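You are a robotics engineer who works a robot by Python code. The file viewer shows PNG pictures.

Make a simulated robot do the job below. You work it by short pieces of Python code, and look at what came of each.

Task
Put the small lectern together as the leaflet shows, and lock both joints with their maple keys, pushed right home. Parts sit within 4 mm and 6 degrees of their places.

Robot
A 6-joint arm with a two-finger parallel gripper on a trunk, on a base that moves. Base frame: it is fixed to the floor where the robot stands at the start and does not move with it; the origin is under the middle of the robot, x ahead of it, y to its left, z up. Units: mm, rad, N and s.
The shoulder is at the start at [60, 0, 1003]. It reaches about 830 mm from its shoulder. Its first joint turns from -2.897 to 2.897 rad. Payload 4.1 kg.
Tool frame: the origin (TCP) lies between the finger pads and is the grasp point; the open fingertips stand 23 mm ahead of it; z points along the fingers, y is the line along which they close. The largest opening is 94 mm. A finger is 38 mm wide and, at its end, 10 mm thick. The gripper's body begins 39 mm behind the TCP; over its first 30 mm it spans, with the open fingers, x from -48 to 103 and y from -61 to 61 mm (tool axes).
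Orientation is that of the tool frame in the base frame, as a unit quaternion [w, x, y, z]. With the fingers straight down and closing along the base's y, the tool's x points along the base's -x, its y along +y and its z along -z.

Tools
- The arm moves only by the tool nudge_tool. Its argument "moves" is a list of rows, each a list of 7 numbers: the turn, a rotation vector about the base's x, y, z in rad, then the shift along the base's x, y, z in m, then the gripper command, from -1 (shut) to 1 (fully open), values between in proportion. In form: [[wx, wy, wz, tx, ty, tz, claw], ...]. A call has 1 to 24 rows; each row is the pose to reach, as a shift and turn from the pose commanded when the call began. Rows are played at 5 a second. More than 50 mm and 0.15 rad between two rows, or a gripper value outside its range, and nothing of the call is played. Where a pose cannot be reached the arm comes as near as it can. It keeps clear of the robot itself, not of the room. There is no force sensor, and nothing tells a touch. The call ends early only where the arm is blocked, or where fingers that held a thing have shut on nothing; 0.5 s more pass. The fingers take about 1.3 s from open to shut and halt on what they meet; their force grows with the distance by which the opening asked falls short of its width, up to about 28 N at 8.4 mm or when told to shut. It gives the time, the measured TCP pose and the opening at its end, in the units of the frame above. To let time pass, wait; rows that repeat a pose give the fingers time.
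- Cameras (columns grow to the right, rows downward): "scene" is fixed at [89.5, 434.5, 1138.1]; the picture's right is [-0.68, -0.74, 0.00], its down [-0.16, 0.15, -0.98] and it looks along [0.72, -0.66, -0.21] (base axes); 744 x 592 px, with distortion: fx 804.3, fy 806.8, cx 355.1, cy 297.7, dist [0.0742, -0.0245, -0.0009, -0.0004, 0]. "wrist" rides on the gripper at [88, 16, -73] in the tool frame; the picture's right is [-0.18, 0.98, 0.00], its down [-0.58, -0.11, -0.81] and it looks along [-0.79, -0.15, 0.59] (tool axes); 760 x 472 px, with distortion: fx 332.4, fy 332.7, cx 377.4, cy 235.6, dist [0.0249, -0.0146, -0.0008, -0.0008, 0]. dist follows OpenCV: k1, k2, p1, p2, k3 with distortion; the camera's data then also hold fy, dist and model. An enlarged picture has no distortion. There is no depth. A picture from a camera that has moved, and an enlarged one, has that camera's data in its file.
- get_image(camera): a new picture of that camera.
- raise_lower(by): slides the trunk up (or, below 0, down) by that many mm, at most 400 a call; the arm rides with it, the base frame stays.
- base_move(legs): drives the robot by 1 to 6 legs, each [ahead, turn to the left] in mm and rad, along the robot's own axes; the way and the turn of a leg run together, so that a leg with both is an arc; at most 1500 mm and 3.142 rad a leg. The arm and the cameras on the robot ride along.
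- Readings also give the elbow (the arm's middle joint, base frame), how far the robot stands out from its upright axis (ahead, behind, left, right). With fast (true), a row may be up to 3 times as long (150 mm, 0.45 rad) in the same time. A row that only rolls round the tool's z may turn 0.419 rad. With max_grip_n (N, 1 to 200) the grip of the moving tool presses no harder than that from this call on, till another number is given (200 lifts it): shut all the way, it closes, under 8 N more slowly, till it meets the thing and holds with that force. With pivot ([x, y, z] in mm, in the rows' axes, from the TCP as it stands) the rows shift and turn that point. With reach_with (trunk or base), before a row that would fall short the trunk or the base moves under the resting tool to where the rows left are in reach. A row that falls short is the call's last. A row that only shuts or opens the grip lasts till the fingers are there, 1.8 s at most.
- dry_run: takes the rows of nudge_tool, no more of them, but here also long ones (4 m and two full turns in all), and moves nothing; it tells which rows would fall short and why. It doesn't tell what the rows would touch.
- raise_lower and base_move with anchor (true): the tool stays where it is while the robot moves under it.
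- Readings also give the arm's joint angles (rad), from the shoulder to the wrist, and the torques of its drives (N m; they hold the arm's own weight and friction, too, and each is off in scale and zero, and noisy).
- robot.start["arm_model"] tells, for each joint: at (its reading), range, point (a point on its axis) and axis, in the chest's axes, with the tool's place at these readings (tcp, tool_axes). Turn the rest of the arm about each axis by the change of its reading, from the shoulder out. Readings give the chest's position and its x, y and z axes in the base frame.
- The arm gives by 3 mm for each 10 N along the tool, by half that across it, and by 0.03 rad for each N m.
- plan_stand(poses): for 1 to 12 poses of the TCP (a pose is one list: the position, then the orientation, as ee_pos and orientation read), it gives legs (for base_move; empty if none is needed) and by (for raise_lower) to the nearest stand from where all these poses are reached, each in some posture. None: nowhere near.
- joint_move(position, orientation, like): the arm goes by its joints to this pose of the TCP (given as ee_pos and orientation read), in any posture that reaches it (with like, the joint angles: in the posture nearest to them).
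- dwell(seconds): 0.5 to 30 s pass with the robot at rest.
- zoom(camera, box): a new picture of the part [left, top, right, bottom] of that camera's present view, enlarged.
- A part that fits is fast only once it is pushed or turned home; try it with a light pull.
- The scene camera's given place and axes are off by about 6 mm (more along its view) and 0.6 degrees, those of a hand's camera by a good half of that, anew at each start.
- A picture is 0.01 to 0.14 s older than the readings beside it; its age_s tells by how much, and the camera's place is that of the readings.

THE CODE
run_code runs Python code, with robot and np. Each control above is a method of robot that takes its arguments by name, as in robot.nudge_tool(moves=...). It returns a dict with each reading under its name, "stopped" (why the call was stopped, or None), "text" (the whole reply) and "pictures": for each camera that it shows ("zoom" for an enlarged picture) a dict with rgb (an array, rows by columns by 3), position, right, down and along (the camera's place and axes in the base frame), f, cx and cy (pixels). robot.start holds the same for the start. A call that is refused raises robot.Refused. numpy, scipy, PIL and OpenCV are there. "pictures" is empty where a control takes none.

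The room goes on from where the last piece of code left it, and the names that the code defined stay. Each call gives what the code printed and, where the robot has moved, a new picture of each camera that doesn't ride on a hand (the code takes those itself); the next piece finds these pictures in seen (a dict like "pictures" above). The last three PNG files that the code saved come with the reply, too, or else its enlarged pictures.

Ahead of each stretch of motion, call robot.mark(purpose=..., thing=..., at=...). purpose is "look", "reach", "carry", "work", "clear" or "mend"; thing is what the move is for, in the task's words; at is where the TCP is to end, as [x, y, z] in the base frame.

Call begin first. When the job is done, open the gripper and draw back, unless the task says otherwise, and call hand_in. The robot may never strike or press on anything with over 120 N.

Request:
begin()

```text
The code runs in /workdir/runs/start0.
t: 0.0
ee_pos: [363.8, -318.1, 1062.9]
orientation: [-0.001, 0.0, 1.0, 0.0]
grip_width: 93.9
joint angles: [0.833, 0.197, 0.0, 1.66, 0.007, 1.278, -0.836]
joint torques: [-1.61, -12.01, 1.09, -8.4, 0.18, 0.19, 0.04]
elbow: [121.4, -73.3, 1300.9]
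trunk travel left (down, up): [-433.0, 157.0]
robot x, y, heading: [-1.3, -1.0, 0.0]
stands out: [416.0, 255.0, 268.0, 380.0]
chest position: [11.3, -0.4, 1004.8]
chest axes: [[0.9999, 0.0, -0.0115], [0.0, 1.0, 0.0], [0.0115, 0.0, 0.9999]]
at 0 s; pictures: scene
```

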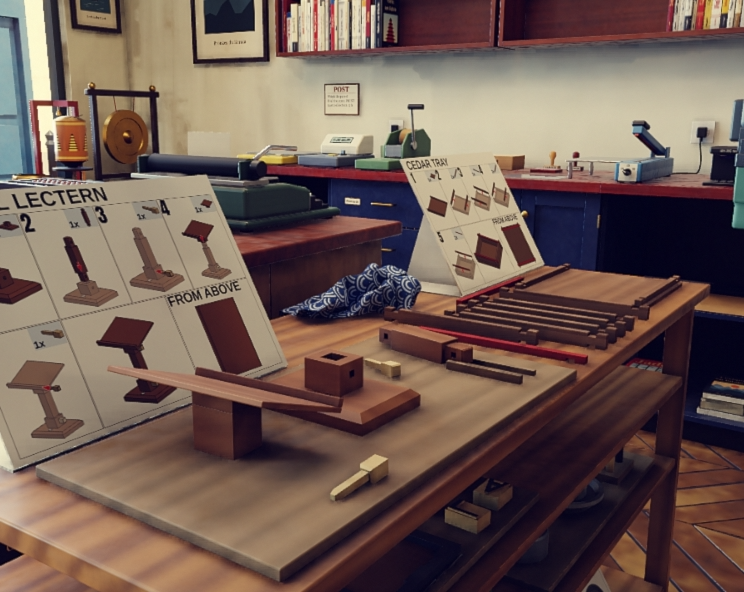

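```python
from PIL import Image
import cv2
print(robot.start.keys())
print(robot.start['arm_model'])
def save(p,name):
    Image.fromarray(p['rgb']).save(name)
z=robot.zoom(camera='scene',box=[0,160,300,480]); save(z['pictures']['zoom'],'a.png')
print({k:v for k,v in z['pictures']['zoom'].items() if k!='rgb'}, z['pictures']['zoom']['rgb'].shape)
z=robot.zoom(camera='scene',box=[90,300,450,520]); save(z['pictures']['zoom'],'b.png')
w=robot.get_image(camera='wrist'); save(w['pictures']['wrist'],'c.png')
print({k:v for k,v in w['pictures']['wrist'].items() if k!='rgb'})
```

```text
dict_keys(['stopped', 'text', 't', 'ee_pos', 'orientation', 'grip_width', 'joint angles', 'joint torques', 'elbow', 'trunk travel left (down, up)', 'robot x, y, heading', 'stands out', 'chest position', 'chest axes', 'pictures', 'arm_model'])
{'at': [0.83339, 0.19775, 0.0, 1.65911, 0.0075, 1.27706, -0.83531], 'range': [[-2.86234, 2.86234], [-1.46608, 2.05949], [0.0, 0.0], [0.03491, 2.56563], [-2.86234, 2.86234], [-2.00713, 2.00713], [-3.00197, 3.00197]], 'point': [[50.3, 0.0, -162.4], [48.5, 0.0, -1.6], [59.8, -13.6, 90.4], [110.1, -71.7, 298.1], [186.5, -155.8, 303.4], [335.0, -318.4, 240.4], [336.5, -318.5, 170.4]], 'axis': [[0.0115, 0.0, -0.9999], [0.7401, 0.6724, 0.0085], [0.0, 0.0, 0.0], [0.7401, 0.6724, 0.0085], [0.6483, -0.7101, -0.2748], [0.7415, 0.6708, 0.0158], [0.022, -0.0007, -0.9998]], 'slides': [False, False, False, False, False, False, False], 'tcp': [338.8, -318.6, 63.5], 'tool_axes': [[-0.9998, 0.0001, -0.022], [0.0001, 1.0, -0.0007], [0.022, -0.0007, -0.9998]]}
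{'position': array([  89.5,  434.5, 1138.1]), 'right': array([-0.678 , -0.7351,  0.    ]), 'down': array([-0.1578,  0.1456, -0.9767]), 'along': array([ 0.7179, -0.6622, -0.2147]), 'f': 1492.7, 'cx': 712.3, 'cy': 253.9, 'age_s': 0.064} (590, 744, 3)
{'position': array([ 274.6, -302.3, 1135.1]), 'right': array([ 0.1835,  0.983 , -0.0012]), 'down': array([ 0.582 , -0.1077,  0.806 ]), 'along': array([ 0.7922, -0.1487, -0.5918]), 'f': 332.4, 'cx': 377.4, 'cy': 235.6, 'fy': 332.7, 'dist': array([ 0.0249, -0.0146, -0.0008, -0.0008,  0.    ]), 'model': 'radial', 'age_s': 0.032}
at 0 s; pictures: a.png, b.png, c.png
```

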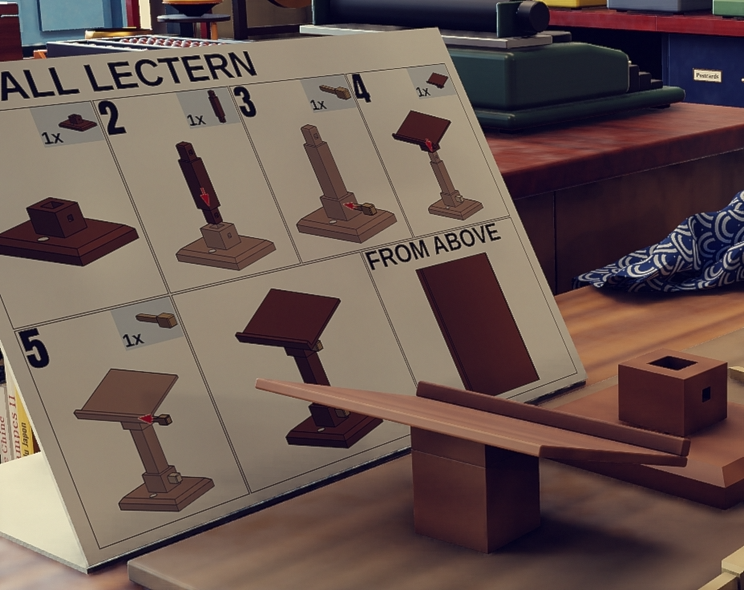

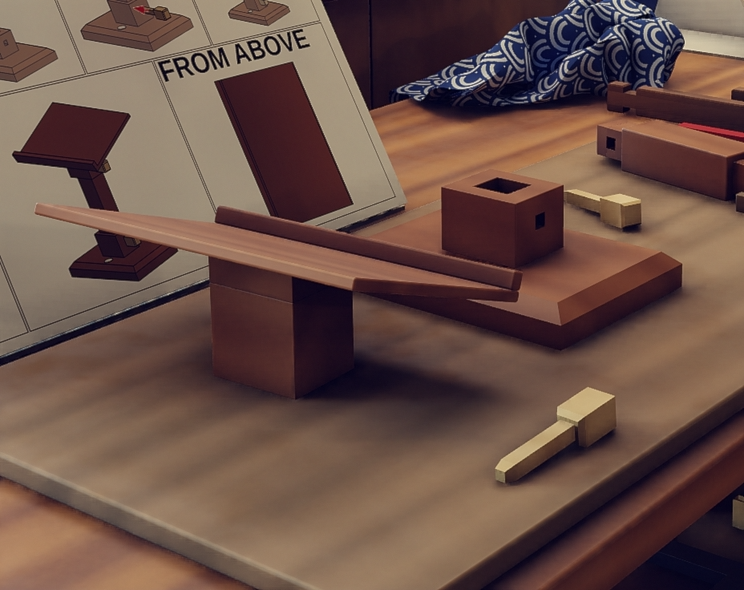

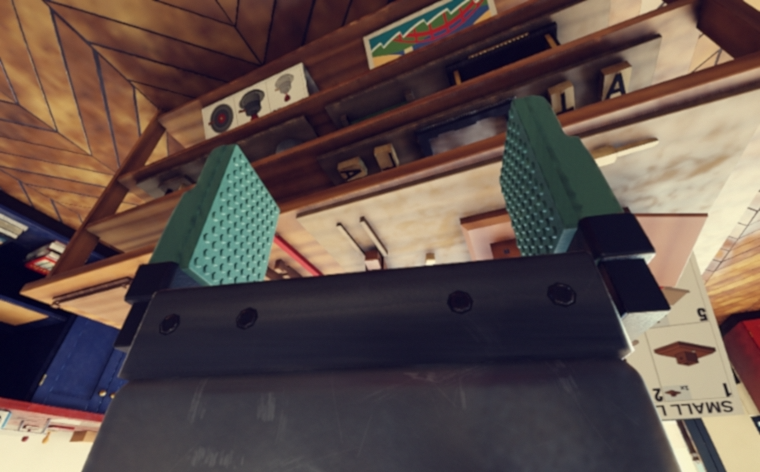

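```python
def zs(box,name,cam='scene'):
    z=robot.zoom(camera=cam,box=box); p=z['pictures']['zoom']; save(p,name); return p
zs([0,195,125,320],'a.png')
zs([105,180,245,300],'b.png')
zs([0,310,190,450],'c.png')
```

```text
at 0 s; pictures: a.png, b.png, c.png
```

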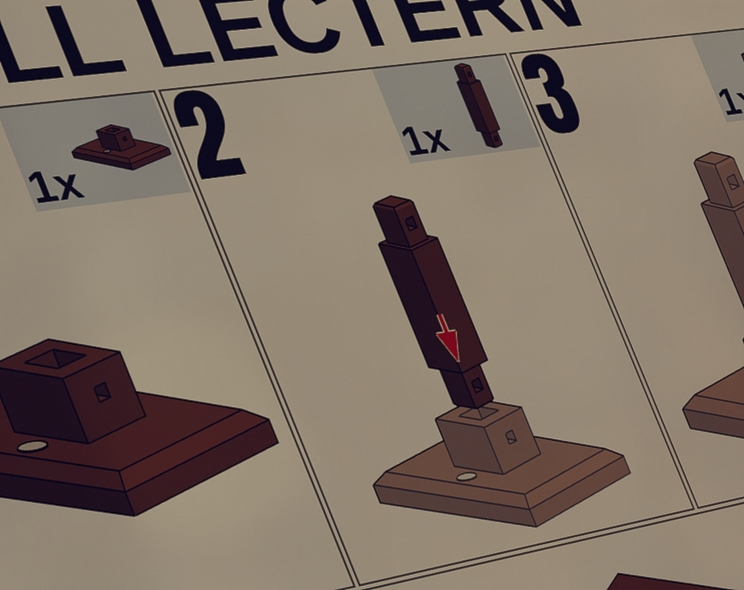

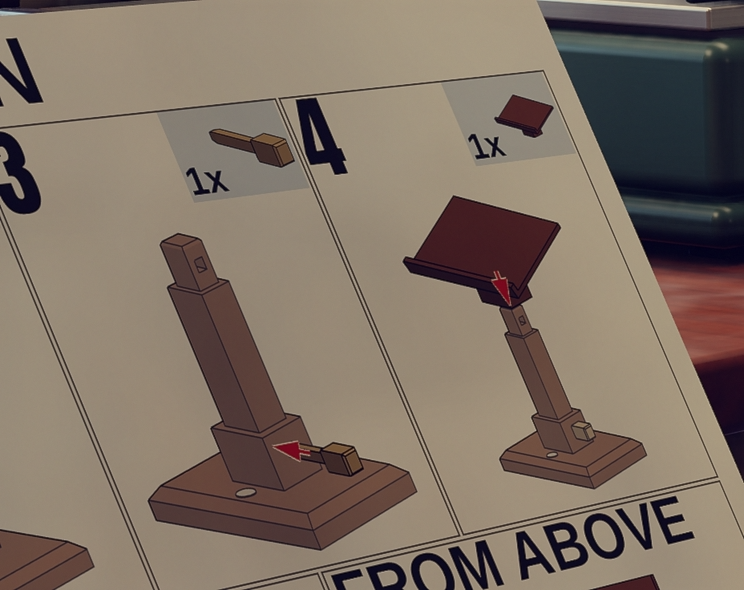

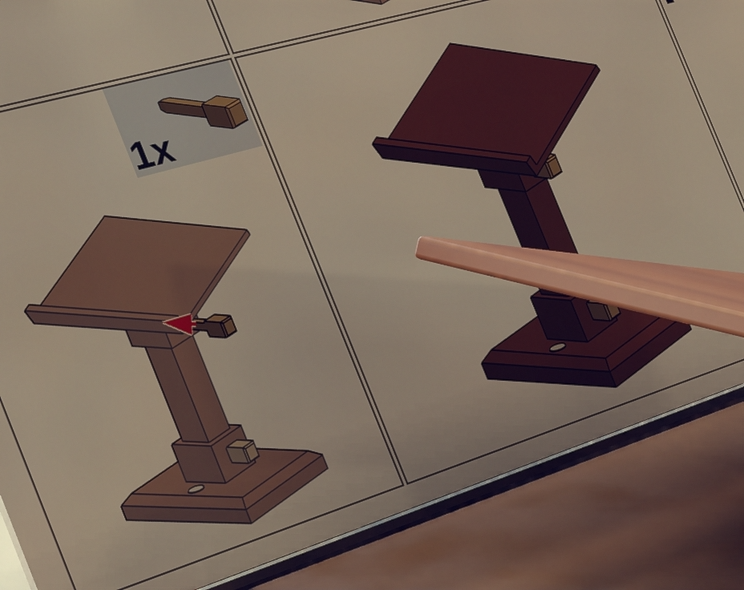

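```python
pA=zs([270,335,430,445],'a.png')
pB=zs([355,300,545,400],'b.png')
pC=zs([95,350,355,470],'c.png')
```

```text
at 0 s; pictures: a.png, b.png, c.png
```

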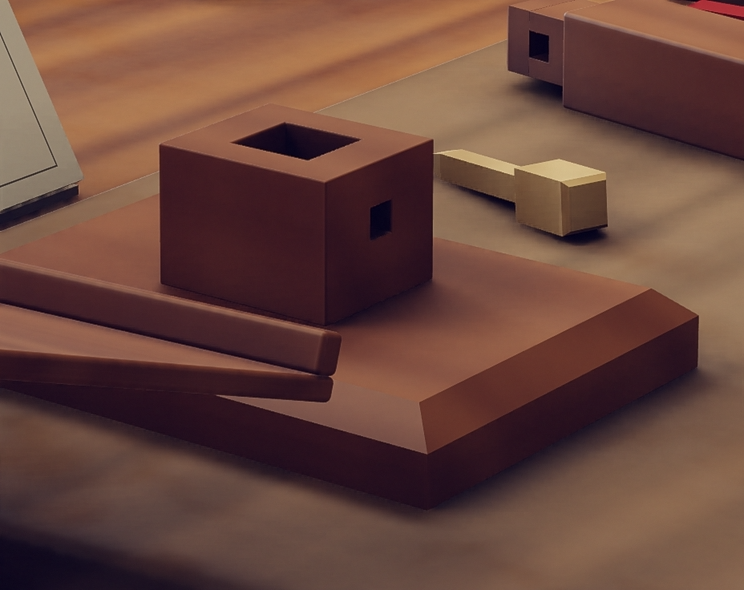

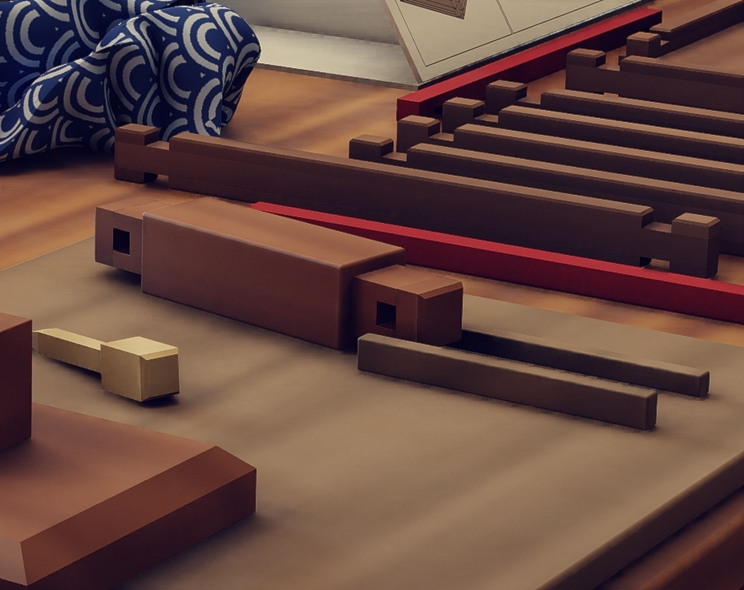

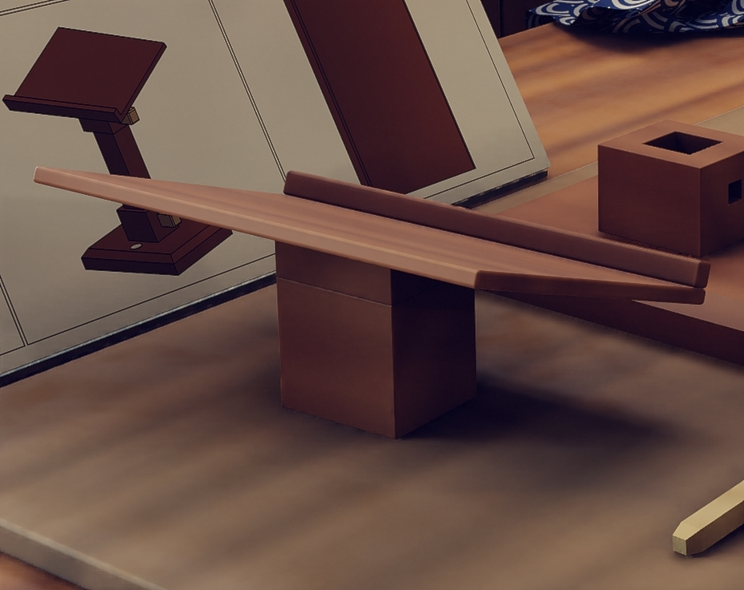

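```python
def bright(p,name,g=0.5):
    a=(255*(p['rgb']/255.)**g).astype(np.uint8); Image.fromarray(a).save(name)
pD=robot.zoom(camera='scene',box=[170,365,300,470])['pictures']['zoom']; bright(pD,'a.png')
pW1=robot.zoom(camera='wrist',box=[420,100,740,330])['pictures']['zoom']; bright(pW1,'b.png',1)
pW2=robot.zoom(camera='wrist',box=[270,150,530,300])['pictures']['zoom']; bright(pW2,'c.png',1)
```

```text
at 0 s; pictures: a.png, b.png, c.png
```

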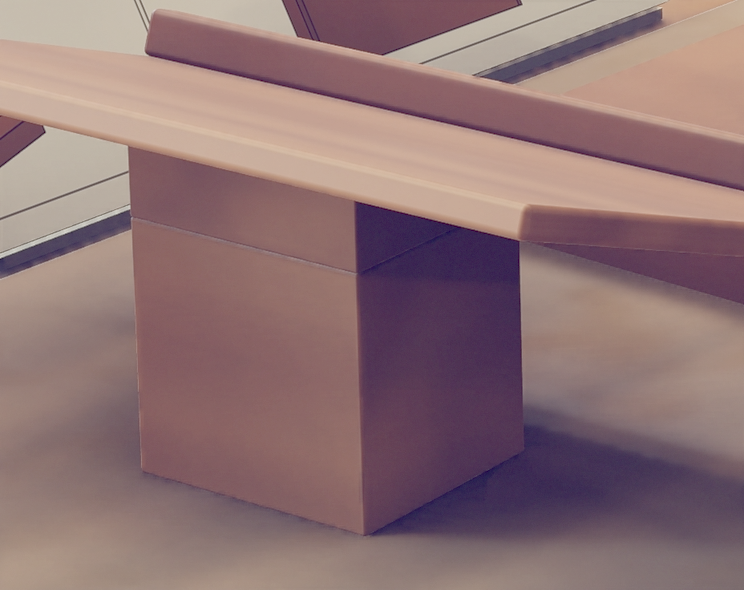

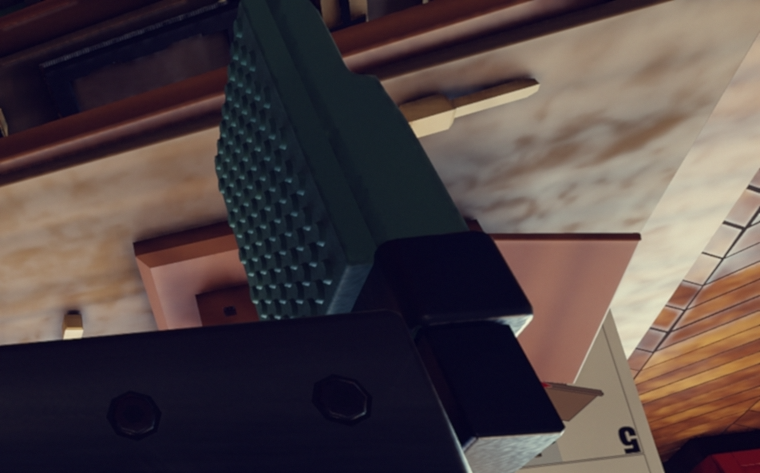

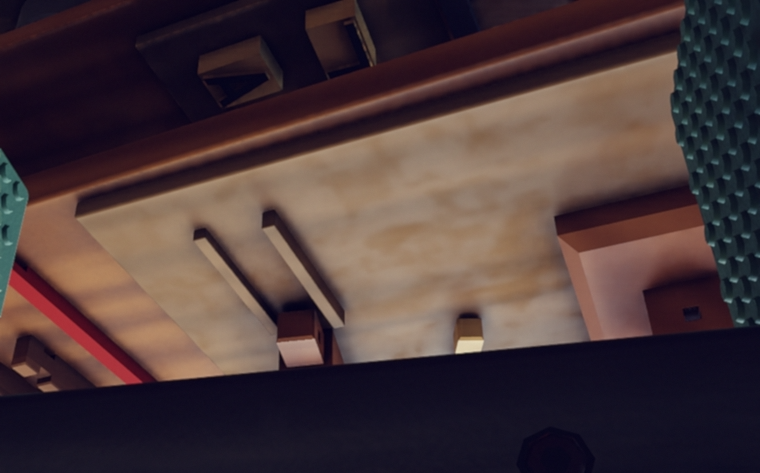

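```python
from scipy.spatial.transform import Rotation as R
np.set_printoptions(precision=2,suppress=True)
def Kof(p):
    K=np.array([[p['f'],0,p['cx']],[0,p.get('fy',p['f']),p['cy']],[0,0,1.]]); d=np.array(p.get('dist',np.zeros(5)),float); return K,d
def Rof(p):
    M=np.array([p['right'],p['down'],p['along']],float).T
    U,S,Vt=np.linalg.svd(M); return U@Vt
def ray(p,u,v):
    K,d=Kof(p); x=cv2.undistortPoints(np.array([[[u,v]]],float),K,d)[0,0]
    r=Rof(p)@np.array([x[0],x[1],1]); return np.array(p['position'],float), r/np.linalg.norm(r)
def proj(p,X):
    X=np.atleast_2d(np.array(X,float)); K,d=Kof(p); Xc=(X-p['position'])@Rof(p)
    return cv2.projectPoints(Xc,np.zeros(3),np.zeros(3),K,d)[0][:,0]
def onz(p,u,v,z):
    o,r=ray(p,u,v); return o+r*(z-o[2])/r[2]
def tri(obs):
    A=np.zeros((3,3));b=np.zeros(3);rs=[]
    for p,u,v in obs:
        o,r=ray(p,u,v);M=np.eye(3)-np.outer(r,r);A+=M;b+=M@o;rs.append((o,M))
    X=np.linalg.solve(A,b); return X,[round(float(np.linalg.norm(M@(X-o))),1) for o,M in rs]
S0=robot.start['pictures']['scene']; W0=w['pictures']['wrist']
print('base hole',tri([(pA,381,219),(pW2,691,313)]))
print('base bottom corner',tri([(pA,697,367),(pW2,555,217)]))
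print('base mid corner',tri([(pA,698,316),(pW2,558,236)]))
print('base top corner',tri([(pA,652,289),(pW2,580,253)]))
print('collar bottom',tri([(pA,433,278),(pW2,644,291)]))
print('rail1 end top',tri([(pB,651,393),(pW2,270,224)]))
print('rail2 end top',tri([(pB,703,373),(pW2,201,238)]))
print('mat corner',tri([(S0,577,370),(pW2,76,217)]))
print('desk corner',tri([(pC,478,272),(pW1,640,239)]))
```

```text
base hole (array([ 756.88, -179.56,  841.95]), [5.9, 5.9])
base bottom corner (array([ 710.39, -247.94,  799.29]), [4.7, 4.7])
base mid corner (array([ 710.48, -248.2 ,  812.82]), [5.0, 5.0])
base top corner (array([ 717.09, -237.62,  820.9 ]), [5.0, 5.0])
collar bottom (array([ 760.24, -200.62,  821.33]), [5.2, 5.2])
rail1 end top (array([ 672.49, -399.19,  812.98]), [5.5, 5.5])
rail2 end top (array([ 680.88, -440.07,  809.61]), [5.0, 5.0])
mat corner (array([ 657.68, -504.54,  802.53]), [4.0, 4.0])
desk corner (array([650.91,  27.11, 885.73]), [5.4, 5.4])
at 0 s; pictures: none, as the robot has not moved
```

```python
pP=robot.zoom(camera='scene',box=[366,295,490,394])['pictures']['zoom']; bright(pP,'a.png',0.6)
pK1=robot.zoom(camera='scene',box=[300,430,424,529])['pictures']['zoom']; bright(pK1,'b.png',0.7)
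pBs=robot.zoom(camera='scene',box=[298,340,422,439])['pictures']['zoom']; bright(pBs,'c.png',0.6)
for n,uv in dict(matNearL=(281,570),matNearR=(577,370),matFarL=(37,466)).items(): print(n,onz(S0,*uv,800))
for n,uv in dict(tabNearR=(710,285),tabNear=(350,565),tabNear2=(600,362),leafL=(14,471),leafR=(287,366)).items(): print(n,onz(S0,*uv,790))
```

```text
matNearL [543.16  93.61 800.  ]
matNearR [ 669.57 -518.69  800.  ]
matFarL [861.75 153.71 800.  ]
tabNearR [  830.22 -1281.97   790.  ]
tabNear [524.71  38.6  790.  ]
tabNear2 [ 685.68 -605.82  790.  ]
leafL [888.57 166.71 790.  ]
leafR [ 981.56 -253.59  790.  ]
at 0 s; pictures: a.png, b.png, c.png
```

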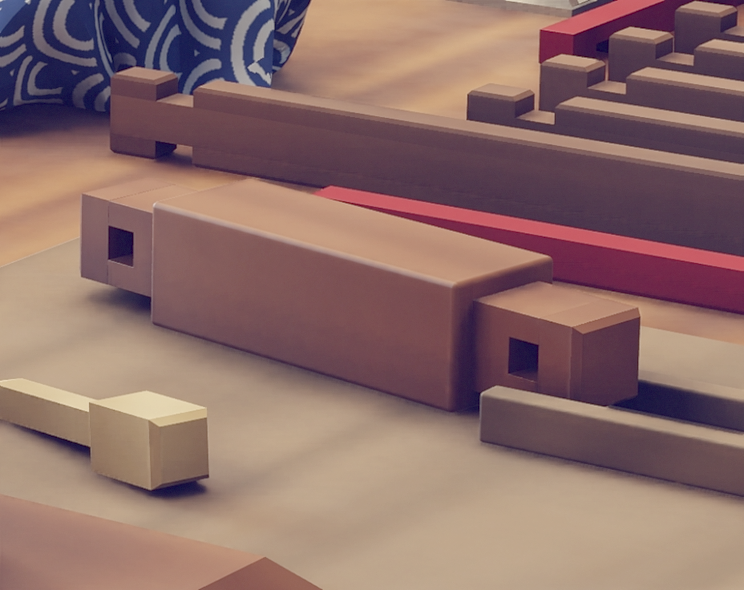

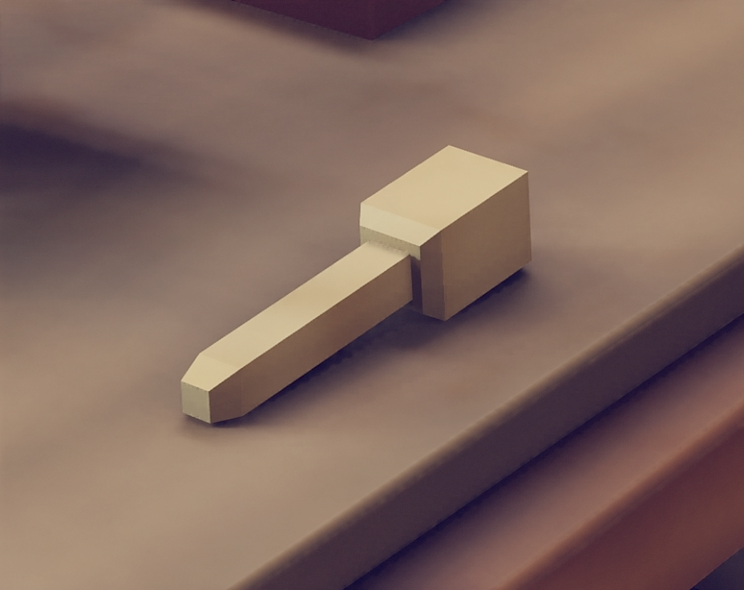

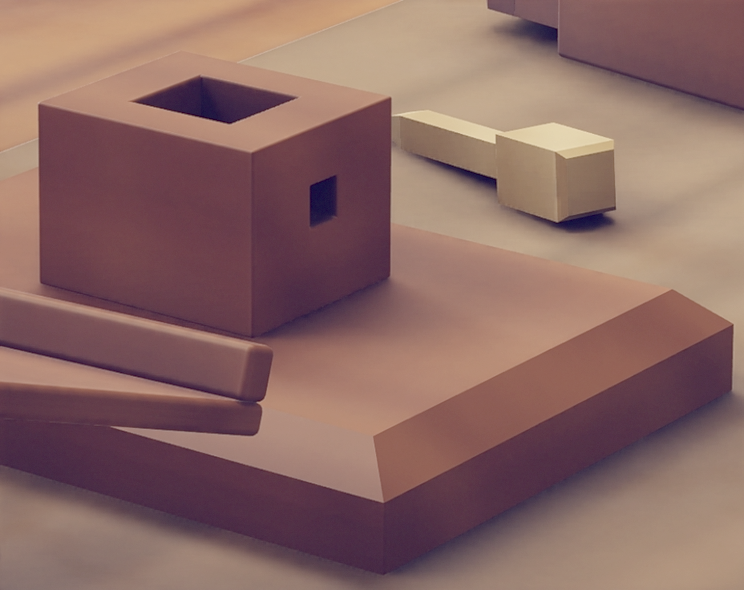

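```python
from scipy.optimize import least_squares
def Rz(a): return R.from_rotvec([0,0,a]).as_matrix()
def Ry(a): return R.from_rotvec([0,a,0]).as_matrix()
def Rx(a): return R.from_rotvec([a,0,0]).as_matrix()
# params: name -> (value, prior sigma or None)
P={};PR={}
def addp(**kw):
    for k,v in kw.items():
        if isinstance(v,tuple): P[k]=v[0];PR[k]=v
        else: P[k]=v;PR[k]=(v,1e3)
addp(s0=(0,4),s1=(0,4),s2=(0,7),s3=(0,.007),s4=(0,.007),s5=(0,.007),w0=(0,2.2),w1=(0,2.2),w2=(0,3.5),w3=(0,.004),w4=(0,.004),w5=(0,.004),zm=800)
addp(Bx=780,By=-175,Bt=.19,ca=28,cb=24,hc=58,h2=22,h1=14,pa=80,pb=60,ci=8,ma=12,mb=12,hh=42,hs=4.5)
addp(Px=850,Py=-400,Pt=.19,bl=55,bw=16,bh=32,tw=12,tl=32,tch=(4,2),ph=15,phs=4.5)
addp(Dx=730,Dy=-10,Dt=.19,da=28,db=24,dh=45,dW=90,dHi=55,dLo=55,dz=70,ds=.3,dt=6,lh=10,lw=(6,2))
def cam(p,kind,P=P):
    q=dict(p); k=kind
    Rc=Rof(p); t=np.array([P[k+'0'],P[k+'1'],P[k+'2']]); r=np.array([P[k+'3'],P[k+'4'],P[k+'5']])
    q['position']=np.array(p['position'])+Rc@t; M=Rc@R.from_rotvec(r).as_matrix()
    q['right'],q['down'],q['along']=M.T; return q
class NS(dict):
    __getattr__=dict.__getitem__
def frame(o,P):
    return Rz(P[o+'t']),np.array([P[o+'x'],P[o+'y'],P['zm']])
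def dpl(P,a,s,n): # desk plate coords: a along the ledge, s up the slope(+b), n normal from top surface
    c,sn=np.cos(P['ds']),np.sin(P['ds']); return (a,s*c-n*sn,P['dz']+s*sn+n*c)
FR={}
def pt(o,expr,P=P):
    env=dict(P); env['dpl']=lambda a,s,n:dpl(P,a,s,n); env['np']=np
    x=np.array(eval(expr,env),float)
    if o is None: return x
    M,t=FR[o](P) if o in FR else frame(o,P); return M@x+t
OBS=[]
def ob(p,kind,o,lst,sig=1.5):
    for e,u,v in lst: OBS.append((p,kind,o,compile(e,'e','eval'),e,u,v,sig))
ob(pBs,'s','B',[('-ca,cb,hc',251,152),('ca,cb,hc',38,104),('ca,-cb,hc',184,52),('-ca,-cb,hc',391,97),('-ca,cb,h2',252,337),('ca,cb,h2',41,285),('-ca,-cb,h2',390,276),
 ('-ma,mb,hc',227,123),('ma,mb,hc',131,101),('ma,-mb,hc',201,76),('-ma,-mb,hc',298,97),
 ('-ca,hs,hh+hs',309,185),('-ca,-hs,hh+hs',337,174),('-ca,-hs,hh-hs',337,216),('-ca,hs,hh-hs',309,228),
 ('-pa,pb,0',385,574),('-pa,pb,h1',384,502),('-pa+ci,pb-ci,h2',374,436),('-pa,-pb,0',732,391),('-pa,-pb,h1',733,324),('-pa+ci,-pb+ci,h2',673,289)])
ob(pW2,'w','B',[('-ca,0,hh',691,313),('-pa,-pb,0',555,217),('-pa,-pb,h1',558,236),('-pa+ci,-pb+ci,h2',580,253),('-ca,-cb,h2',644,291)])
ob(pP,'s','P',[('bl,bw,bh',153,203),('bl,bw,0',153,324),('-bl,bw,bh',455,284),('-bl,bw,0',453,412),('-bl,-bw,bh',553,255),('bl,-bw,bh',250,179),('-bl,tw,bh/2+tw',476,299),('-bl-tl+tch,tw,bh/2+tw',571,325),('-bl-tl+tch,-tw,bh/2+tw',638,306),
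 ('-bl-ph+phs,tw,bh/2+phs',508,336),('-bl-ph-phs,tw,bh/2+phs',538,344),('-bl-ph-phs,tw,bh/2-phs',538,381),('-bl-ph+phs,tw,bh/2-phs',508,373),
 ('bl+ph+phs,tw,bh/2+phs',108,225),('bl+ph-phs,tw,bh/2+phs',133,231),('bl+ph-phs,tw,bh/2-phs',133,267),('bl+ph+phs,tw,bh/2-phs',108,260)],2)
ob(pD,'s','D',[('da,db,0',141,470),('-da,db,0',364,536),('-da,-db,0',524,452),('da,db,dh',132,217),('-da,db,dh',358,273)],2)
ob(pC,'s','D',[('dpl(dW,dHi,0)',36,167),('dpl(dW,dHi,-dt)',34,181),('dpl(-dW,dHi,0)',478,271),('dpl(-dW,dHi,-dt)',475,289),('dpl(-dW,-dLo,0)',706,289),('dpl(-dW,-dLo,-dt)',703,304),('dpl(-dW,-dLo,lh)',712,263),('dpl(dW,-dLo+lw,lh)',288,171),('dpl(dW,-dLo+lw,0)',284,193),('dpl(-dW,-dLo+lw,0)',695,288)],1.5)
ob(pW1,'w','D',[('dpl(-dW,dHi,0)',640,239)],2)
addp(Mx=600,My=-200,Mt=.19,mL=310,mD=320)
ob(S0,'s','M',[('0,mL,0',280,570),('0,-mL,0',577,370),('mD,mL,0',37,466)],1)
ob(pW2,'w','M',[('0,-mL,0',76,217)],2)
def solve(free=None,obs=None,verbose=True):
    obs=OBS if obs is None else obs
    names=list(P) if free is None else free
    def res(x):
        Q=dict(P);Q.update(zip(names,x)); out=[];cc={}
        for p,kind,o,c,e,u,v,s in obs:
            if id(p) not in cc: cc[id(p)]=cam(p,kind,Q)
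            out+=list((proj(cc[id(p)],pt(o,c,Q))[0]-[u,v])/s)
        out+=[(Q[k]-PR[k][0])/PR[k][1] for k in names]
        return np.array(out)
    r=least_squares(res,[P[k] for k in names],x_scale='jac',loss='soft_l1',f_scale=2)
    P.update(zip(names,r.x)); sd=np.sqrt(np.diag(np.linalg.pinv(r.jac.T@r.jac)))
    if verbose:
        print('; '.join(f"{k}={P[k]:.4g}±{s:.1g}" for k,s in zip(names,sd)))
        e=r.fun[:2*len(obs)].reshape(-1,2); print('rms',np.sqrt((e**2).mean()))
        for o_,ee in zip(obs,e):
            if np.linalg.norm(ee)>2.5: print('  big',o_[1],o_[2],o_[4],o_[5:7],ee*o_[7])
solve()
```

```text
s0=0.2285±4; s1=4.07±3; s2=2.195±6; s3=-0.006812±0.002; s4=-0.00179±0.004; s5=-0.003146±0.002; w0=0.04314±2; w1=0.9577±2; w2=-1.594±3; w3=-0.0009601±0.004; w4=0.0004718±0.004; w5=0.002367±0.004; zm=791.7±5; Bx=787.1±6; By=-172.6±3; Bt=0.1916±0.006; ca=26.71±0.3; cb=23±0.3; hc=60.09±0.7; h2=22.19±0.4; h1=14.09±0.3; pa=85.39±0.9; pb=59.69±0.6; ci=8.826±0.3; ma=12.22±0.2; mb=11.37±0.3; hh=44.19±0.5; hs=4.456±0.1; Px=857±7; Py=-407.9±4; Pt=0.002853±0.009; bl=50.04±0.7; bw=17.37±0.4; bh=31.55±0.5; tw=11.64±0.2; tl=34.77±2; tch=4±2; ph=16.48±0.4; phs=4.551±0.2; Dx=766±6; Dy=-6.507±3; Dt=0.2651±0.007; da=27.1±0.4; db=22.64±0.4; dh=50.03±0.7; dW=100.4±1; dHi=69.03±0.9; dLo=69.49±1; dz=66.82±0.8; ds=0.3451±0.004; dt=5.458±0.4; lh=9.462±0.5; lw=7.014±1; Mx=604.5±5; My=-207.9±3; Mt=0.1993±0.005; mL=308.9±3; mD=318±4
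rms 0.521679143050932
  big s P -bl,tw,bh/2+tw (476, 299) [-4.48 -2.47]
at 0 s; pictures: none, as the robot has not moved
```

```python
# key frame: origin at head's front face centre (shoulder), +a toward tip
addp(Kx=620,Ky=-20,Kt=1.9,Kp=(0,.05),Lx=810,Ly=-290,Lt=0,Lp=(0,.05),kw=8,kh=8,kl=26,kc=(3,2),kci=(1.5,1),ks=4,kL=45,ktl=6,kts=2.6)
def kframe(o):
    def f(P): return Rz(P[o+'t'])@Ry(P[o+'p']),np.array([P[o+'x'],P[o+'y'],P['zm']+P['kh']])
    return f
FR['K']=kframe('K');FR['L']=kframe('L')
ob(pK1,'s','K',[('-kl+kc,-kw,kh',450,145),('-kl+kc,kw,kh',528,171),('-kl+kc,kw,-kh',530,262),('-kc,kw,-kh',444,321),('-kc,kw,kh',441,231),('-kc,-kw,kh',361,203),
('0,-kw+kci,kh-kci',360,225),('0,kw-kci,kh-kci',420,246),('0,kw-kci,-kh+kci',423,314),('0,ks,ks',410,255),('0,-ks,ks',369,240),('0,ks,-ks',412,300),
('kL,-kts,kts',181,381),('kL,kts,kts',209,391),('kL,kts,-kts',211,423),('kL,-kts,-kts',183,412),('kL-ktl,-ks,ks',200,353),('kL-ktl,ks,-ks',245,416)])
pK2=robot.zoom(camera='scene',box=[345,338,421,398])['pictures']['zoom']; bright(pK2,'a.png',0.7)
ob(pBs,'s','L',[('-kc,kw,kh',498,134),('-kc,kw,-kh',498,204),('-kl+kc,kw,kh',555,150),('-kl+kc,kw,-kh',556,222),('-kl+kc,-kw,kh',613,139),('-kc,-kw,kh',554,122),('-kl,kw-kci,kh-kci',567,159),('-kl,-kw+kci,kh-kci',614,149),('-kl,-kw+kci,-kh+kci',615,207),('-kl,kw-kci,-kh+kci',568,216),('kL-ktl,ks,ks',401,117),('kL-ktl,ks,-ks',401,150),('kL-ktl,-ks,ks',429,110)])
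solve()
def boxe(a0,a1,b0,b1,c0,c1):
    V=np.array([[a,b,c] for a in(a0,a1) for b in(b0,b1) for c in(c0,c1)],float)
    return [(V[i],V[j]) for i in range(8) for j in range(i+1,8) if bin(i^j).count('1')==1]
def edges(o):
    p=NS(P)
    if o=='B': E=boxe(-p.ca,p.ca,-p.cb,p.cb,p.h2,p.hc)+boxe(-p.pa,p.pa,-p.pb,p.pb,0,p.h1)+boxe(-p.ma,p.ma,-p.mb,p.mb,p.hc,p.hc)+boxe(-p.ca,-p.ca,-p.hs,p.hs,p.hh-p.hs,p.hh+p.hs)
    if o=='P':
        E=boxe(-p.bl,p.bl,-p.bw,p.bw,0,p.bh)
        for s in(1,-1): E+=boxe(s*p.bl,s*(p.bl+p.tl),-p.tw,p.tw,p.bh/2-p.get('th',p.tw),p.bh/2+p.get('th',p.tw))+boxe(s*(p.bl+p.ph-p.phs),s*(p.bl+p.ph+p.phs),p.tw,p.tw,p.bh/2-p.phs,p.bh/2+p.phs)
    if o=='D':
        E=boxe(-p.da,p.da,-p.db,p.db,0,p.dh)+[(np.array(dpl(P,*a)),np.array(dpl(P,*b))) for a,b in boxe(-p.dW,p.dW,-p.dLo,p.dHi,-p.dt,0)+boxe(-p.dW,p.dW,-p.dLo,-p.dLo+p.lw,0,p.lh)]
    if o in'KL': E=boxe(-p.kl,0,-p.kw,p.kw,-p.kh,p.kh)+boxe(0,p.kL-p.ktl,-p.ks,p.ks,-p.ks,p.ks)+boxe(p.kL,p.kL,-p.kts,p.kts,-p.kts,p.kts)
    return E
def overlay(p,kind,objs,name,g=0.7,extra=[]):
    im=np.ascontiguousarray((255*(p['rgb']/255.)**g).astype(np.uint8)); c=cam(p,kind); L=list(extra)
    for o in objs:
        if isinstance(o,tuple): o,(M,t)=o
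        else: M,t=FR[o](P) if o in FR else frame(o,P)
        L+=[(M@a+t,M@b+t) for a,b in edges(o)]
    for a,b in L:
        X=np.linspace(a,b,8); Xc=(X-c['position'])@Rof(c)
        if (Xc[:,2]<10).any() or (np.abs(Xc[:,:2]/Xc[:,2:])>1.6).any(): continue
        cv2.polylines(im,[np.round(proj(c,X)*16).astype(np.int32)],False,(0,255,0),1,cv2.LINE_AA,4)
    Image.fromarray(im).save(name)
overlay(pP,'s','PL','b.png'); overlay(pK1,'s','K','c.png')
```

```text
s0=0.1082±4; s1=3.954±3; s2=2.448±6; s3=-0.007113±0.002; s4=-0.001665±0.004; s5=-0.003688±0.002; w0=0.02817±2; w1=0.9135±2; w2=-1.659±3; w3=-0.0008683±0.004; w4=0.000484±0.004; w5=0.002158±0.003; zm=791.6±4; Bx=786.9±6; By=-172.6±3; Bt=0.1919±0.006; ca=26.69±0.3; cb=23±0.3; hc=60.04±0.7; h2=22.16±0.4; h1=14.09±0.3; pa=85.37±0.9; pb=59.7±0.6; ci=8.834±0.3; ma=12.21±0.2; mb=11.37±0.3; hh=44.15±0.5; hs=4.455±0.1; Px=856.8±7; Py=-407.7±4; Pt=0.004288±0.009; bl=49.95±0.7; bw=17.38±0.4; bh=31.53±0.5; tw=11.64±0.2; tl=34.73±2; tch=4±2; ph=16.45±0.4; phs=4.547±0.2; Dx=765.7±6; Dy=-6.454±3; Dt=0.2662±0.007; da=27.06±0.4; db=22.66±0.4; dh=50.02±0.6; dW=100.2±1; dHi=69.1±0.9; dLo=69.61±1; dz=66.78±0.8; ds=0.3451±0.004; dt=5.454±0.4; lh=9.455±0.5; lw=7.088±1; Mx=604.5±5; My=-208±3; Mt=0.1995±0.005; mL=308.9±3; mD=317.7±4; Kx=606.8±5; Ky=-55.03±3; Kt=1.726±0.02; Kp=0.0822±0.01; Lx=833.7±7; Ly=-304.2±3; Lt=-0.1737±0.01; Lp=0.09266±0.006; kw=7.931±0.1; kh=8.109±0.1; kl=29.11±0.7; kc=2.979±0.2; kci=1.821±0.1; ks=4.07±0.08; kL=48.21±1; ktl=6.145±0.3; kts=2.72±0.1
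rms 0.559477507073674
  big s P -bl,tw,bh/2+tw (476, 299) [-4.44 -2.49]
at 0 s; pictures: a.png, b.png, c.png
```

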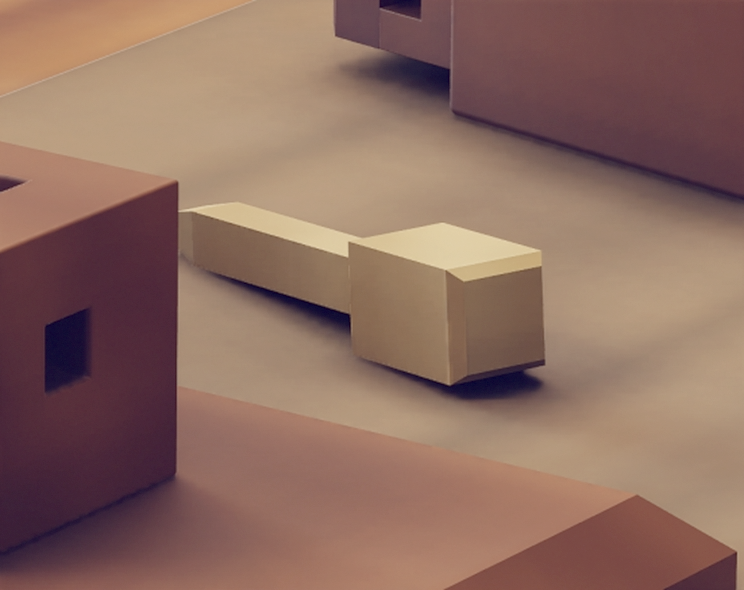

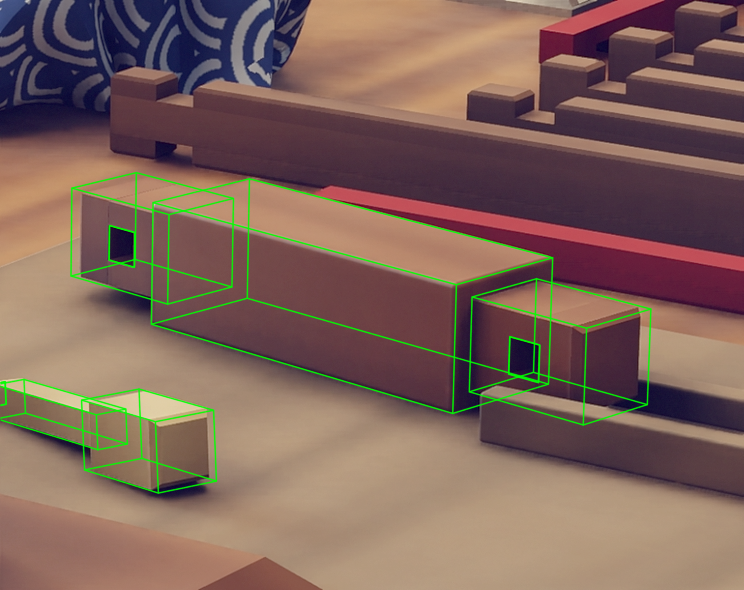

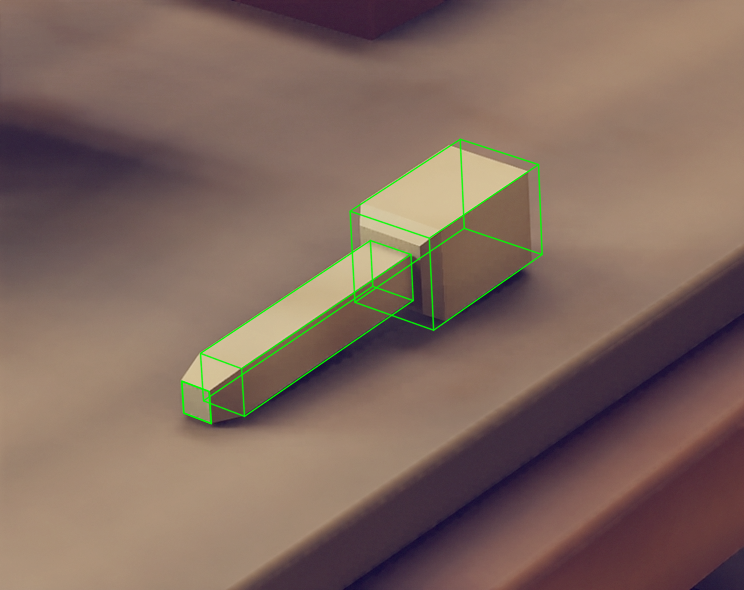

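```python
AM=robot.start['arm_model']; JI=[0,1,3,4,5,6]
q0=np.array(AM['at'])[JI]; JP=np.array(AM['point'])[JI]; JA=np.array(AM['axis'])[JI]; JA/=np.linalg.norm(JA,axis=1)[:,None]; JR=np.array(AM['range'])[JI]
T0=np.array(AM['tool_axes']).T; U,_,Vt=np.linalg.svd(T0); T0=U@Vt; tcp0=np.array(AM['tcp'])
def rod(a,t):
    K=np.array([[0,-a[2],a[1]],[a[2],0,-a[0]],[-a[1],a[0],0]]); return np.eye(3)+np.sin(t)*K+(1-np.cos(t))*K@K
def fk(q,ch):
    M,t=ch[0].copy(),ch[1].copy(); ax=[];ps=[]
    for i in range(6):
        ax.append(M@JA[i]); ps.append(M@JP[i]+t)
        r=rod(JA[i],q[i]-q0[i]); t=t+M@(JP[i]-r@JP[i]); M=M@r
    return M@tcp0+t,M@T0,np.array(ax),np.array(ps)
def ik(p,M,q,ch,it=30):
    q=q.copy()
    for _ in range(it):
        x,Mx,ax,ps=fk(q,ch); e=np.r_[(p-x)/300,R.from_matrix(M@Mx.T).as_rotvec()]
        if np.linalg.norm(e)<1e-4: break
        J=np.c_[np.cross(ax,x-ps)/300,ax].T
        d=np.linalg.solve(J.T@J+1e-4*np.eye(6),J.T@e); q+=d*min(1,.3/np.abs(d).max())
    return q,np.linalg.norm(e)
def chest_of(r): 
    M=np.array(r['chest axes']).T;U,_,Vt=np.linalg.svd(M); return U@Vt,np.array(r['chest position'],float)
ch0=chest_of(robot.start)
print(fk(q0,ch0)[0], fk(q0,ch0)[3])
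def chest_at(x,y,h,dz=0): return Rz(h)@ch0[0], Rz(h)@(ch0[1]-[-1.3,-1,0])+[x,y,dz]
Sc=cam(S0,'s'); nT=np.array([np.cos(P['Mt']),np.sin(P['Mt']),0]); lT=np.array([-nT[1],nT[0],0])
for uv in [(710,285),(350,565),(600,362),(14,471),(287,366)]:
    X=onz(Sc,*uv,P['zm']-8); print(uv,X,X@nT,X@lT)
def tool(z,x):
    z=np.array(z,float);z/=np.linalg.norm(z);x=np.array(x,float);x-=z*(x@z);x/=np.linalg.norm(x);return np.c_[x,np.cross(z,x),z]
def quat(M): q=R.from_matrix(M).as_quat(); return [q[3],*q[:3]]
def mat(q): return R.from_quat([*q[1:],q[0]]).as_matrix()
Z=np.array([0,0,1.])
def dirs(t): return np.array([np.cos(t),np.sin(t),0]),np.array([-np.sin(t),np.cos(t),0])
def keyposes(dsign=1):
    p=NS(P); a,b=dirs(p.Bt); B=np.array([p.Bx,p.By,p.zm]); out=[]
    pa_,pb_=dirs(p.Pt); out.append(('postpick',np.array([p.Px,p.Py,p.zm+27]),tool(-Z,-pa_)))
    out.append(('postup',B+Z*170,tool(b,Z)))
    out.append(('postin',B+Z*120,tool(b,Z)))
    la,lb=dirs(p.Lt); be=.5
    out.append(('Lpick',np.array([p.Lx,p.Ly,p.zm+25])-25*la,tool(la*np.sin(be-.09)-Z*np.cos(be-.09),-la)))
    out.append(('Lin',B-52*a+Z*58,tool(a*np.sin(be)-Z*np.cos(be),-a)))
    da_,db_=dirs(p.Dt); D=np.array([p.Dx,p.Dy,p.zm]); s=db_*np.cos(p.ds)+Z*np.sin(p.ds)
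    out.append(('deskpick',D+Z*64+57*s,tool(-s,dsign*da_)))
    s1=-a*np.cos(p.ds)+Z*np.sin(p.ds)
    out.append(('deskmid',D*.7+B*.3+Z*(64+200)+57*s1,tool(-s1,dsign*b)))
    s2=-b*np.cos(p.ds)+Z*np.sin(p.ds)
    out.append(('deskabove',B+Z*(64+205)+57*s2,tool(-s2,-dsign*a)))
    out.append(('deskin',B+Z*(64+160)+57*s2,tool(-s2,-dsign*a)))
    ka,kb=dirs(p.Kt)
    out.append(('Kpick',np.array([p.Kx,p.Ky,p.zm+25])-20*ka,tool(-Z,-ka)))
    out.append(('Kpre',B-100*a+Z*176-15*b,tool(b,-a)))
    out.append(('Kin',B-47*a+Z*176-15*b,tool(b,-a)))
    return out
KP=keyposes()
print(robot.plan_stand(poses=[[*map(float,x),*map(float,quat(M))] for n,x,M in KP])['text'])
def follow(ch,q,seq,n=12,pr=True):
    x0,M0=fk(q,ch)[:2]
    for name,x,M in seq:
        rv=R.from_matrix(M@M0.T).as_rotvec(); mm=9;me=0;m5=9
        for s in np.linspace(0,1,n+1)[1:]:
            q,e=ik(x0+(x-x0)*s,R.from_rotvec(rv*s).as_matrix()@M0,q,ch); mm=min(mm,(q-JR[:,0]).min(),(JR[:,1]-q).min()); me=max(me,e); m5=min(m5,abs(q[4]))
        if pr: print(f'{name:10s}',q,f'margin {mm:.2f} err {me:.3f} min|q5| {m5:.2f}')
        x0,M0=x,M
    return q
for n_,l_,dz in [(160,-250,0),(200,-250,0)]:
  for ds_ in (1,-1):
    c=nT*n_+lT*l_; print(n_,l_,c,ds_); follow(chest_at(c[0],c[1],.2,dz),q0,keyposes(ds_))
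```

```text
[ 350.81 -319.   1064.4 ] [[  59.73   -0.4   841.83]
 [  59.78   -0.4  1002.64]
 [ 124.82  -72.1  1301.61]
 [ 201.28 -156.2  1306.04]
 [ 349.04 -318.8  1241.33]
 [ 349.74 -318.9  1171.32]]
(710, 285) [  816.8  -1243.47   783.64] 554.1321461399185 -1380.6935275501837
(350, 565) [521.39  41.86 783.64] 519.3483237884267 -62.30927640750957
(600, 362) [ 678.26 -590.06  783.64] 547.8565349730746 -712.7853537649085
(14, 471) [877.31 171.82 783.64] 893.9578387561644 -5.4760523326900605
(287, 366) [ 965.85 -239.54  783.64] 899.2109530428701 -426.2183158084101
legs: [[0.0, -0.644], [375.0, 0.0], [0.0, 0.644]]
by: 0.0
160 -250 [ 206.38 -213.33    0.  ] 1
postpick   [ 0.54  1.17  0.8  -0.    1.17 -0.34] margin 0.77 err 0.000 min|q5| 1.08
postup     [ 0.46  2.04 -0.77  1.71  2.    1.9 ] margin -0.80 err 0.028 min|q5| 1.38
postin     [ 0.46  2.11 -0.73  1.66  2.01  1.78] margin -0.80 err 0.000 min|q5| 2.00
Lpick      [ 0.38  2.28 -1.26  0.    1.71 -0.01] margin -1.29 err 0.000 min|q5| 1.71
Lin        [ 0.19  2.44 -1.65  0.09  1.86 -0.14] margin -1.69 err 0.000 min|q5| 1.73
deskpick   [-0.54  1.97 -0.56 -1.26  2.07  3.15] margin -1.81 err 0.000 min|q5| 1.39
deskmid    [-0.14  2.15 -1.85 -0.14  1.62  1.61] margin -1.88 err 0.000 min|q5| 1.52
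deskabove  [ 0.52  1.61 -0.52  1.46  2.17  0.35] margin -1.87 err 0.000 min|q5| 1.60
deskin     [ 0.52  1.72 -0.59  1.43  2.17  0.3 ] margin -0.62 err 0.000 min|q5| 2.17
Kpick      [-0.15  2.51 -1.73 -0.    2.36 -1.37] margin -1.77 err 0.000 min|q5| 2.24
Kpre       [ 0.57  2.27 -1.2   1.87  2.06  0.58] margin -1.70 err 0.000 min|q5| 2.06
Kin        [ 0.52  2.14 -0.97  1.79  2.04  0.45] margin -1.22 err 0.000 min|q5| 2.04
160 -250 [ 206.38 -213.33    0.  ] -1
postpick   [ 0.54  1.17  0.8  -0.    1.17 -0.34] margin 0.77 err 0.000 min|q5| 1.08
postup     [ 0.46  2.04 -0.77  1.71  2.    1.9 ] margin -0.80 err 0.028 min|q5| 1.38
postin     [ 0.46  2.11 -0.73  1.66  2.01  1.78] margin -0.80 err 0.000 min|q5| 2.00
Lpick      [ 0.38  2.28 -1.26  0.    1.71 -0.01] margin -1.29 err 0.000 min|q5| 1.71
Lin        [ 0.19  2.44 -1.65  0.09  1.86 -0.14] margin -1.69 err 0.000 min|q5| 1.73
deskpick   [-0.54  1.97 -0.56 -1.26  2.07  0.01] margin -1.67 err 0.000 min|q5| 1.88
deskmid    [-0.14  2.15 -1.85 -0.14  1.62 -1.53] margin -1.88 err 0.000 min|q5| 1.52
deskabove  [ 0.52  1.61 -0.52  1.46  2.17 -2.79] margin -1.87 err 0.000 min|q5| 1.60
deskin     [ 0.52  1.72 -0.59  1.44  2.17 -2.84] margin -0.62 err 0.000 min|q5| 2.17
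Kpick      [-0.15  2.51 -1.73 -0.    2.36 -1.37] margin -1.78 err 0.000 min|q5| 2.11
Kpre       [ 0.57  2.27 -1.2   1.87  2.06  0.58] margin -1.70 err 0.000 min|q5| 2.06
Kin        [ 0.52  2.14 -0.97  1.79  2.04  0.45] margin -1.22 err 0.000 min|q5| 2.04
200 -250 [ 245.58 -205.4     0.  ] 1
postpick   [ 0.57  1.01  1.1  -0.    1.03 -0.38] margin 0.78 err 0.000 min|q5| 1.01
postup     [0.49 0.91 1.42 1.23 1.91 0.75] margin 0.05 err 0.000 min|q5| 1.22
postin     [0.49 1.02 1.39 1.2  1.89 0.68] margin 0.10 err 0.000 min|q5| 1.89
Lpick      [ 0.42  0.65  1.87  0.08  0.22 -0.11] margin 0.17 err 0.000 min|q5| 0.22
Lin        [ 0.22  0.38  2.24  1.3   0.1  -1.48] margin 0.32 err 0.000 min|q5| 0.10
deskpick   [-0.58  1.04  1.24  5.31  1.7  -2.3 ] margin -2.45 err 0.000 min|q5| 0.17
deskmid    [-0.16 -0.17  2.42  3.61  0.36 -1.95] margin -2.37 err 0.000 min|q5| 0.36
deskabove  [ 0.56  0.7   1.21  1.03  1.93 -0.54] margin 0.00 err 0.000 min|q5| 0.34
deskin     [ 0.56  0.75  1.26  1.    1.87 -0.63] margin 0.08 err 0.000 min|q5| 1.87
Kpick      [-0.17  0.37  2.32 -0.    0.45 -1.36] margin 0.17 err 0.000 min|q5| 0.45
Kpre       [ 0.62  0.71  1.8   1.06  1.92 -1.02] margin 0.09 err 0.000 min|q5| 0.61
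Kin        [ 0.56  0.81  1.59  1.14  1.93 -0.91] margin 0.08 err 0.000 min|q5| 1.92
200 -250 [ 245.58 -205.4     0.  ] -1
postpick   [ 0.57  1.01  1.1  -0.    1.03 -0.38] margin 0.78 err 0.000 min|q5| 1.01
postup     [0.49 0.91 1.42 1.23 1.91 0.75] margin 0.05 err 0.000 min|q5| 1.22
postin     [0.49 1.02 1.39 1.2  1.89 0.68] margin 0.10 err 0.000 min|q5| 1.89
Lpick      [ 0.42  0.65  1.87  0.08  0.22 -0.11] margin 0.17 err 0.000 min|q5| 0.22
Lin        [ 0.22  0.38  2.24  1.3   0.1  -1.48] margin 0.32 err 0.000 min|q5| 0.10
deskpick   [-0.58  1.05  1.24 -0.97  1.7   0.85] margin 0.31 err 0.000 min|q5| 0.08
deskmid    [-0.16 -0.17  2.42 -2.68  0.36  1.19] margin 0.15 err 0.000 min|q5| 0.36
deskabove  [ 0.56  0.7   1.21 -5.25  1.93  2.6 ] margin -2.39 err 0.000 min|q5| 0.34
deskin     [ 0.56  0.75  1.26 -5.28  1.87  2.51] margin -2.42 err 0.000 min|q5| 1.87
Kpick      [-0.17  0.37  2.32 -6.28  0.45  4.93] margin -3.42 err 0.000 min|q5| 0.42
Kpre       [ 0.62  0.71  1.8  -5.23  1.92  5.26] margin -3.22 err 0.000 min|q5| 0.61
Kin        [ 0.56  0.81  1.59 -5.14  1.93  5.37] margin -2.37 err 0.000 min|q5| 1.92
at 0 s; pictures: scene
```

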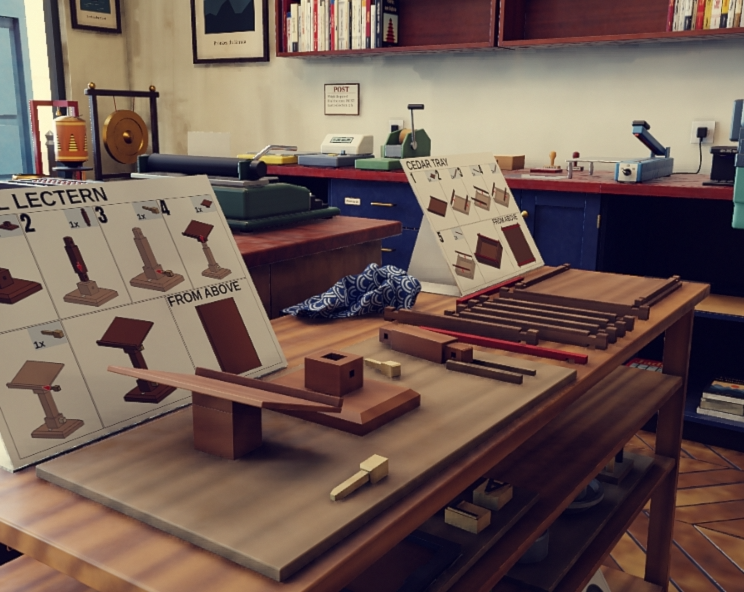

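```python
for n_ in (800,850,900,950,1000,1100):
    x=nT*n_+lT*-250+Z*850
    r=robot.plan_stand(poses=[[*map(float,x),*map(float,quat(tool(-Z,-nT)))]]); print(n_,r['text'].replace('\n',' '))
pE=robot.zoom(camera='scene',box=[250,440,440,591])['pictures']['zoom']; bright(pE,'a.png',0.6)
pE2=robot.zoom(camera='scene',box=[420,270,744,592])['pictures']['zoom']; bright(pE2,'b.png',0.6)
Wc=cam(W0,'w')
for uv in [(760,62),(600,112),(400,178),(22,290)]:
    X=onz(Wc,*uv,P['zm']-8); print(uv,X,X@nT,X@lT)
```

```text
800 legs: [[0.0, -0.644], [375.0, 0.0], [0.0, 0.644]] by: 0.0
850 legs: [[0.0, -0.244], [309.2, 0.0], [0.0, 0.506]] by: 0.0
900 legs: [[0.0, -0.244], [309.2, 0.0], [0.0, 0.506]] by: 0.0
950 legs: [[0.0, 0.588], [811.2, 0.0], [0.0, -0.326]] by: 0.0
1000 legs: [[0.0, 0.529], [1041.9, 0.0], [0.0, -0.529]] by: 0.0
1100 legs: [[0.0, 0.464], [1173.9, 0.0], [0.0, -0.726]] by: 0.0
(760, 62) [519.83  61.57 783.64] 521.7230610254479 -42.679787629622595
(600, 112) [553.14 -85.25 783.64] 525.2739850511165 -193.19488120827864
(400, 178) [ 614.58 -332.35  783.64] 536.5141495345114 -447.5682029769337
(22, 290) [  804.48 -1225.52   783.64] 545.6171775244666 -1360.6568869987814
at 0 s; pictures: scene, a.png, b.png
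```

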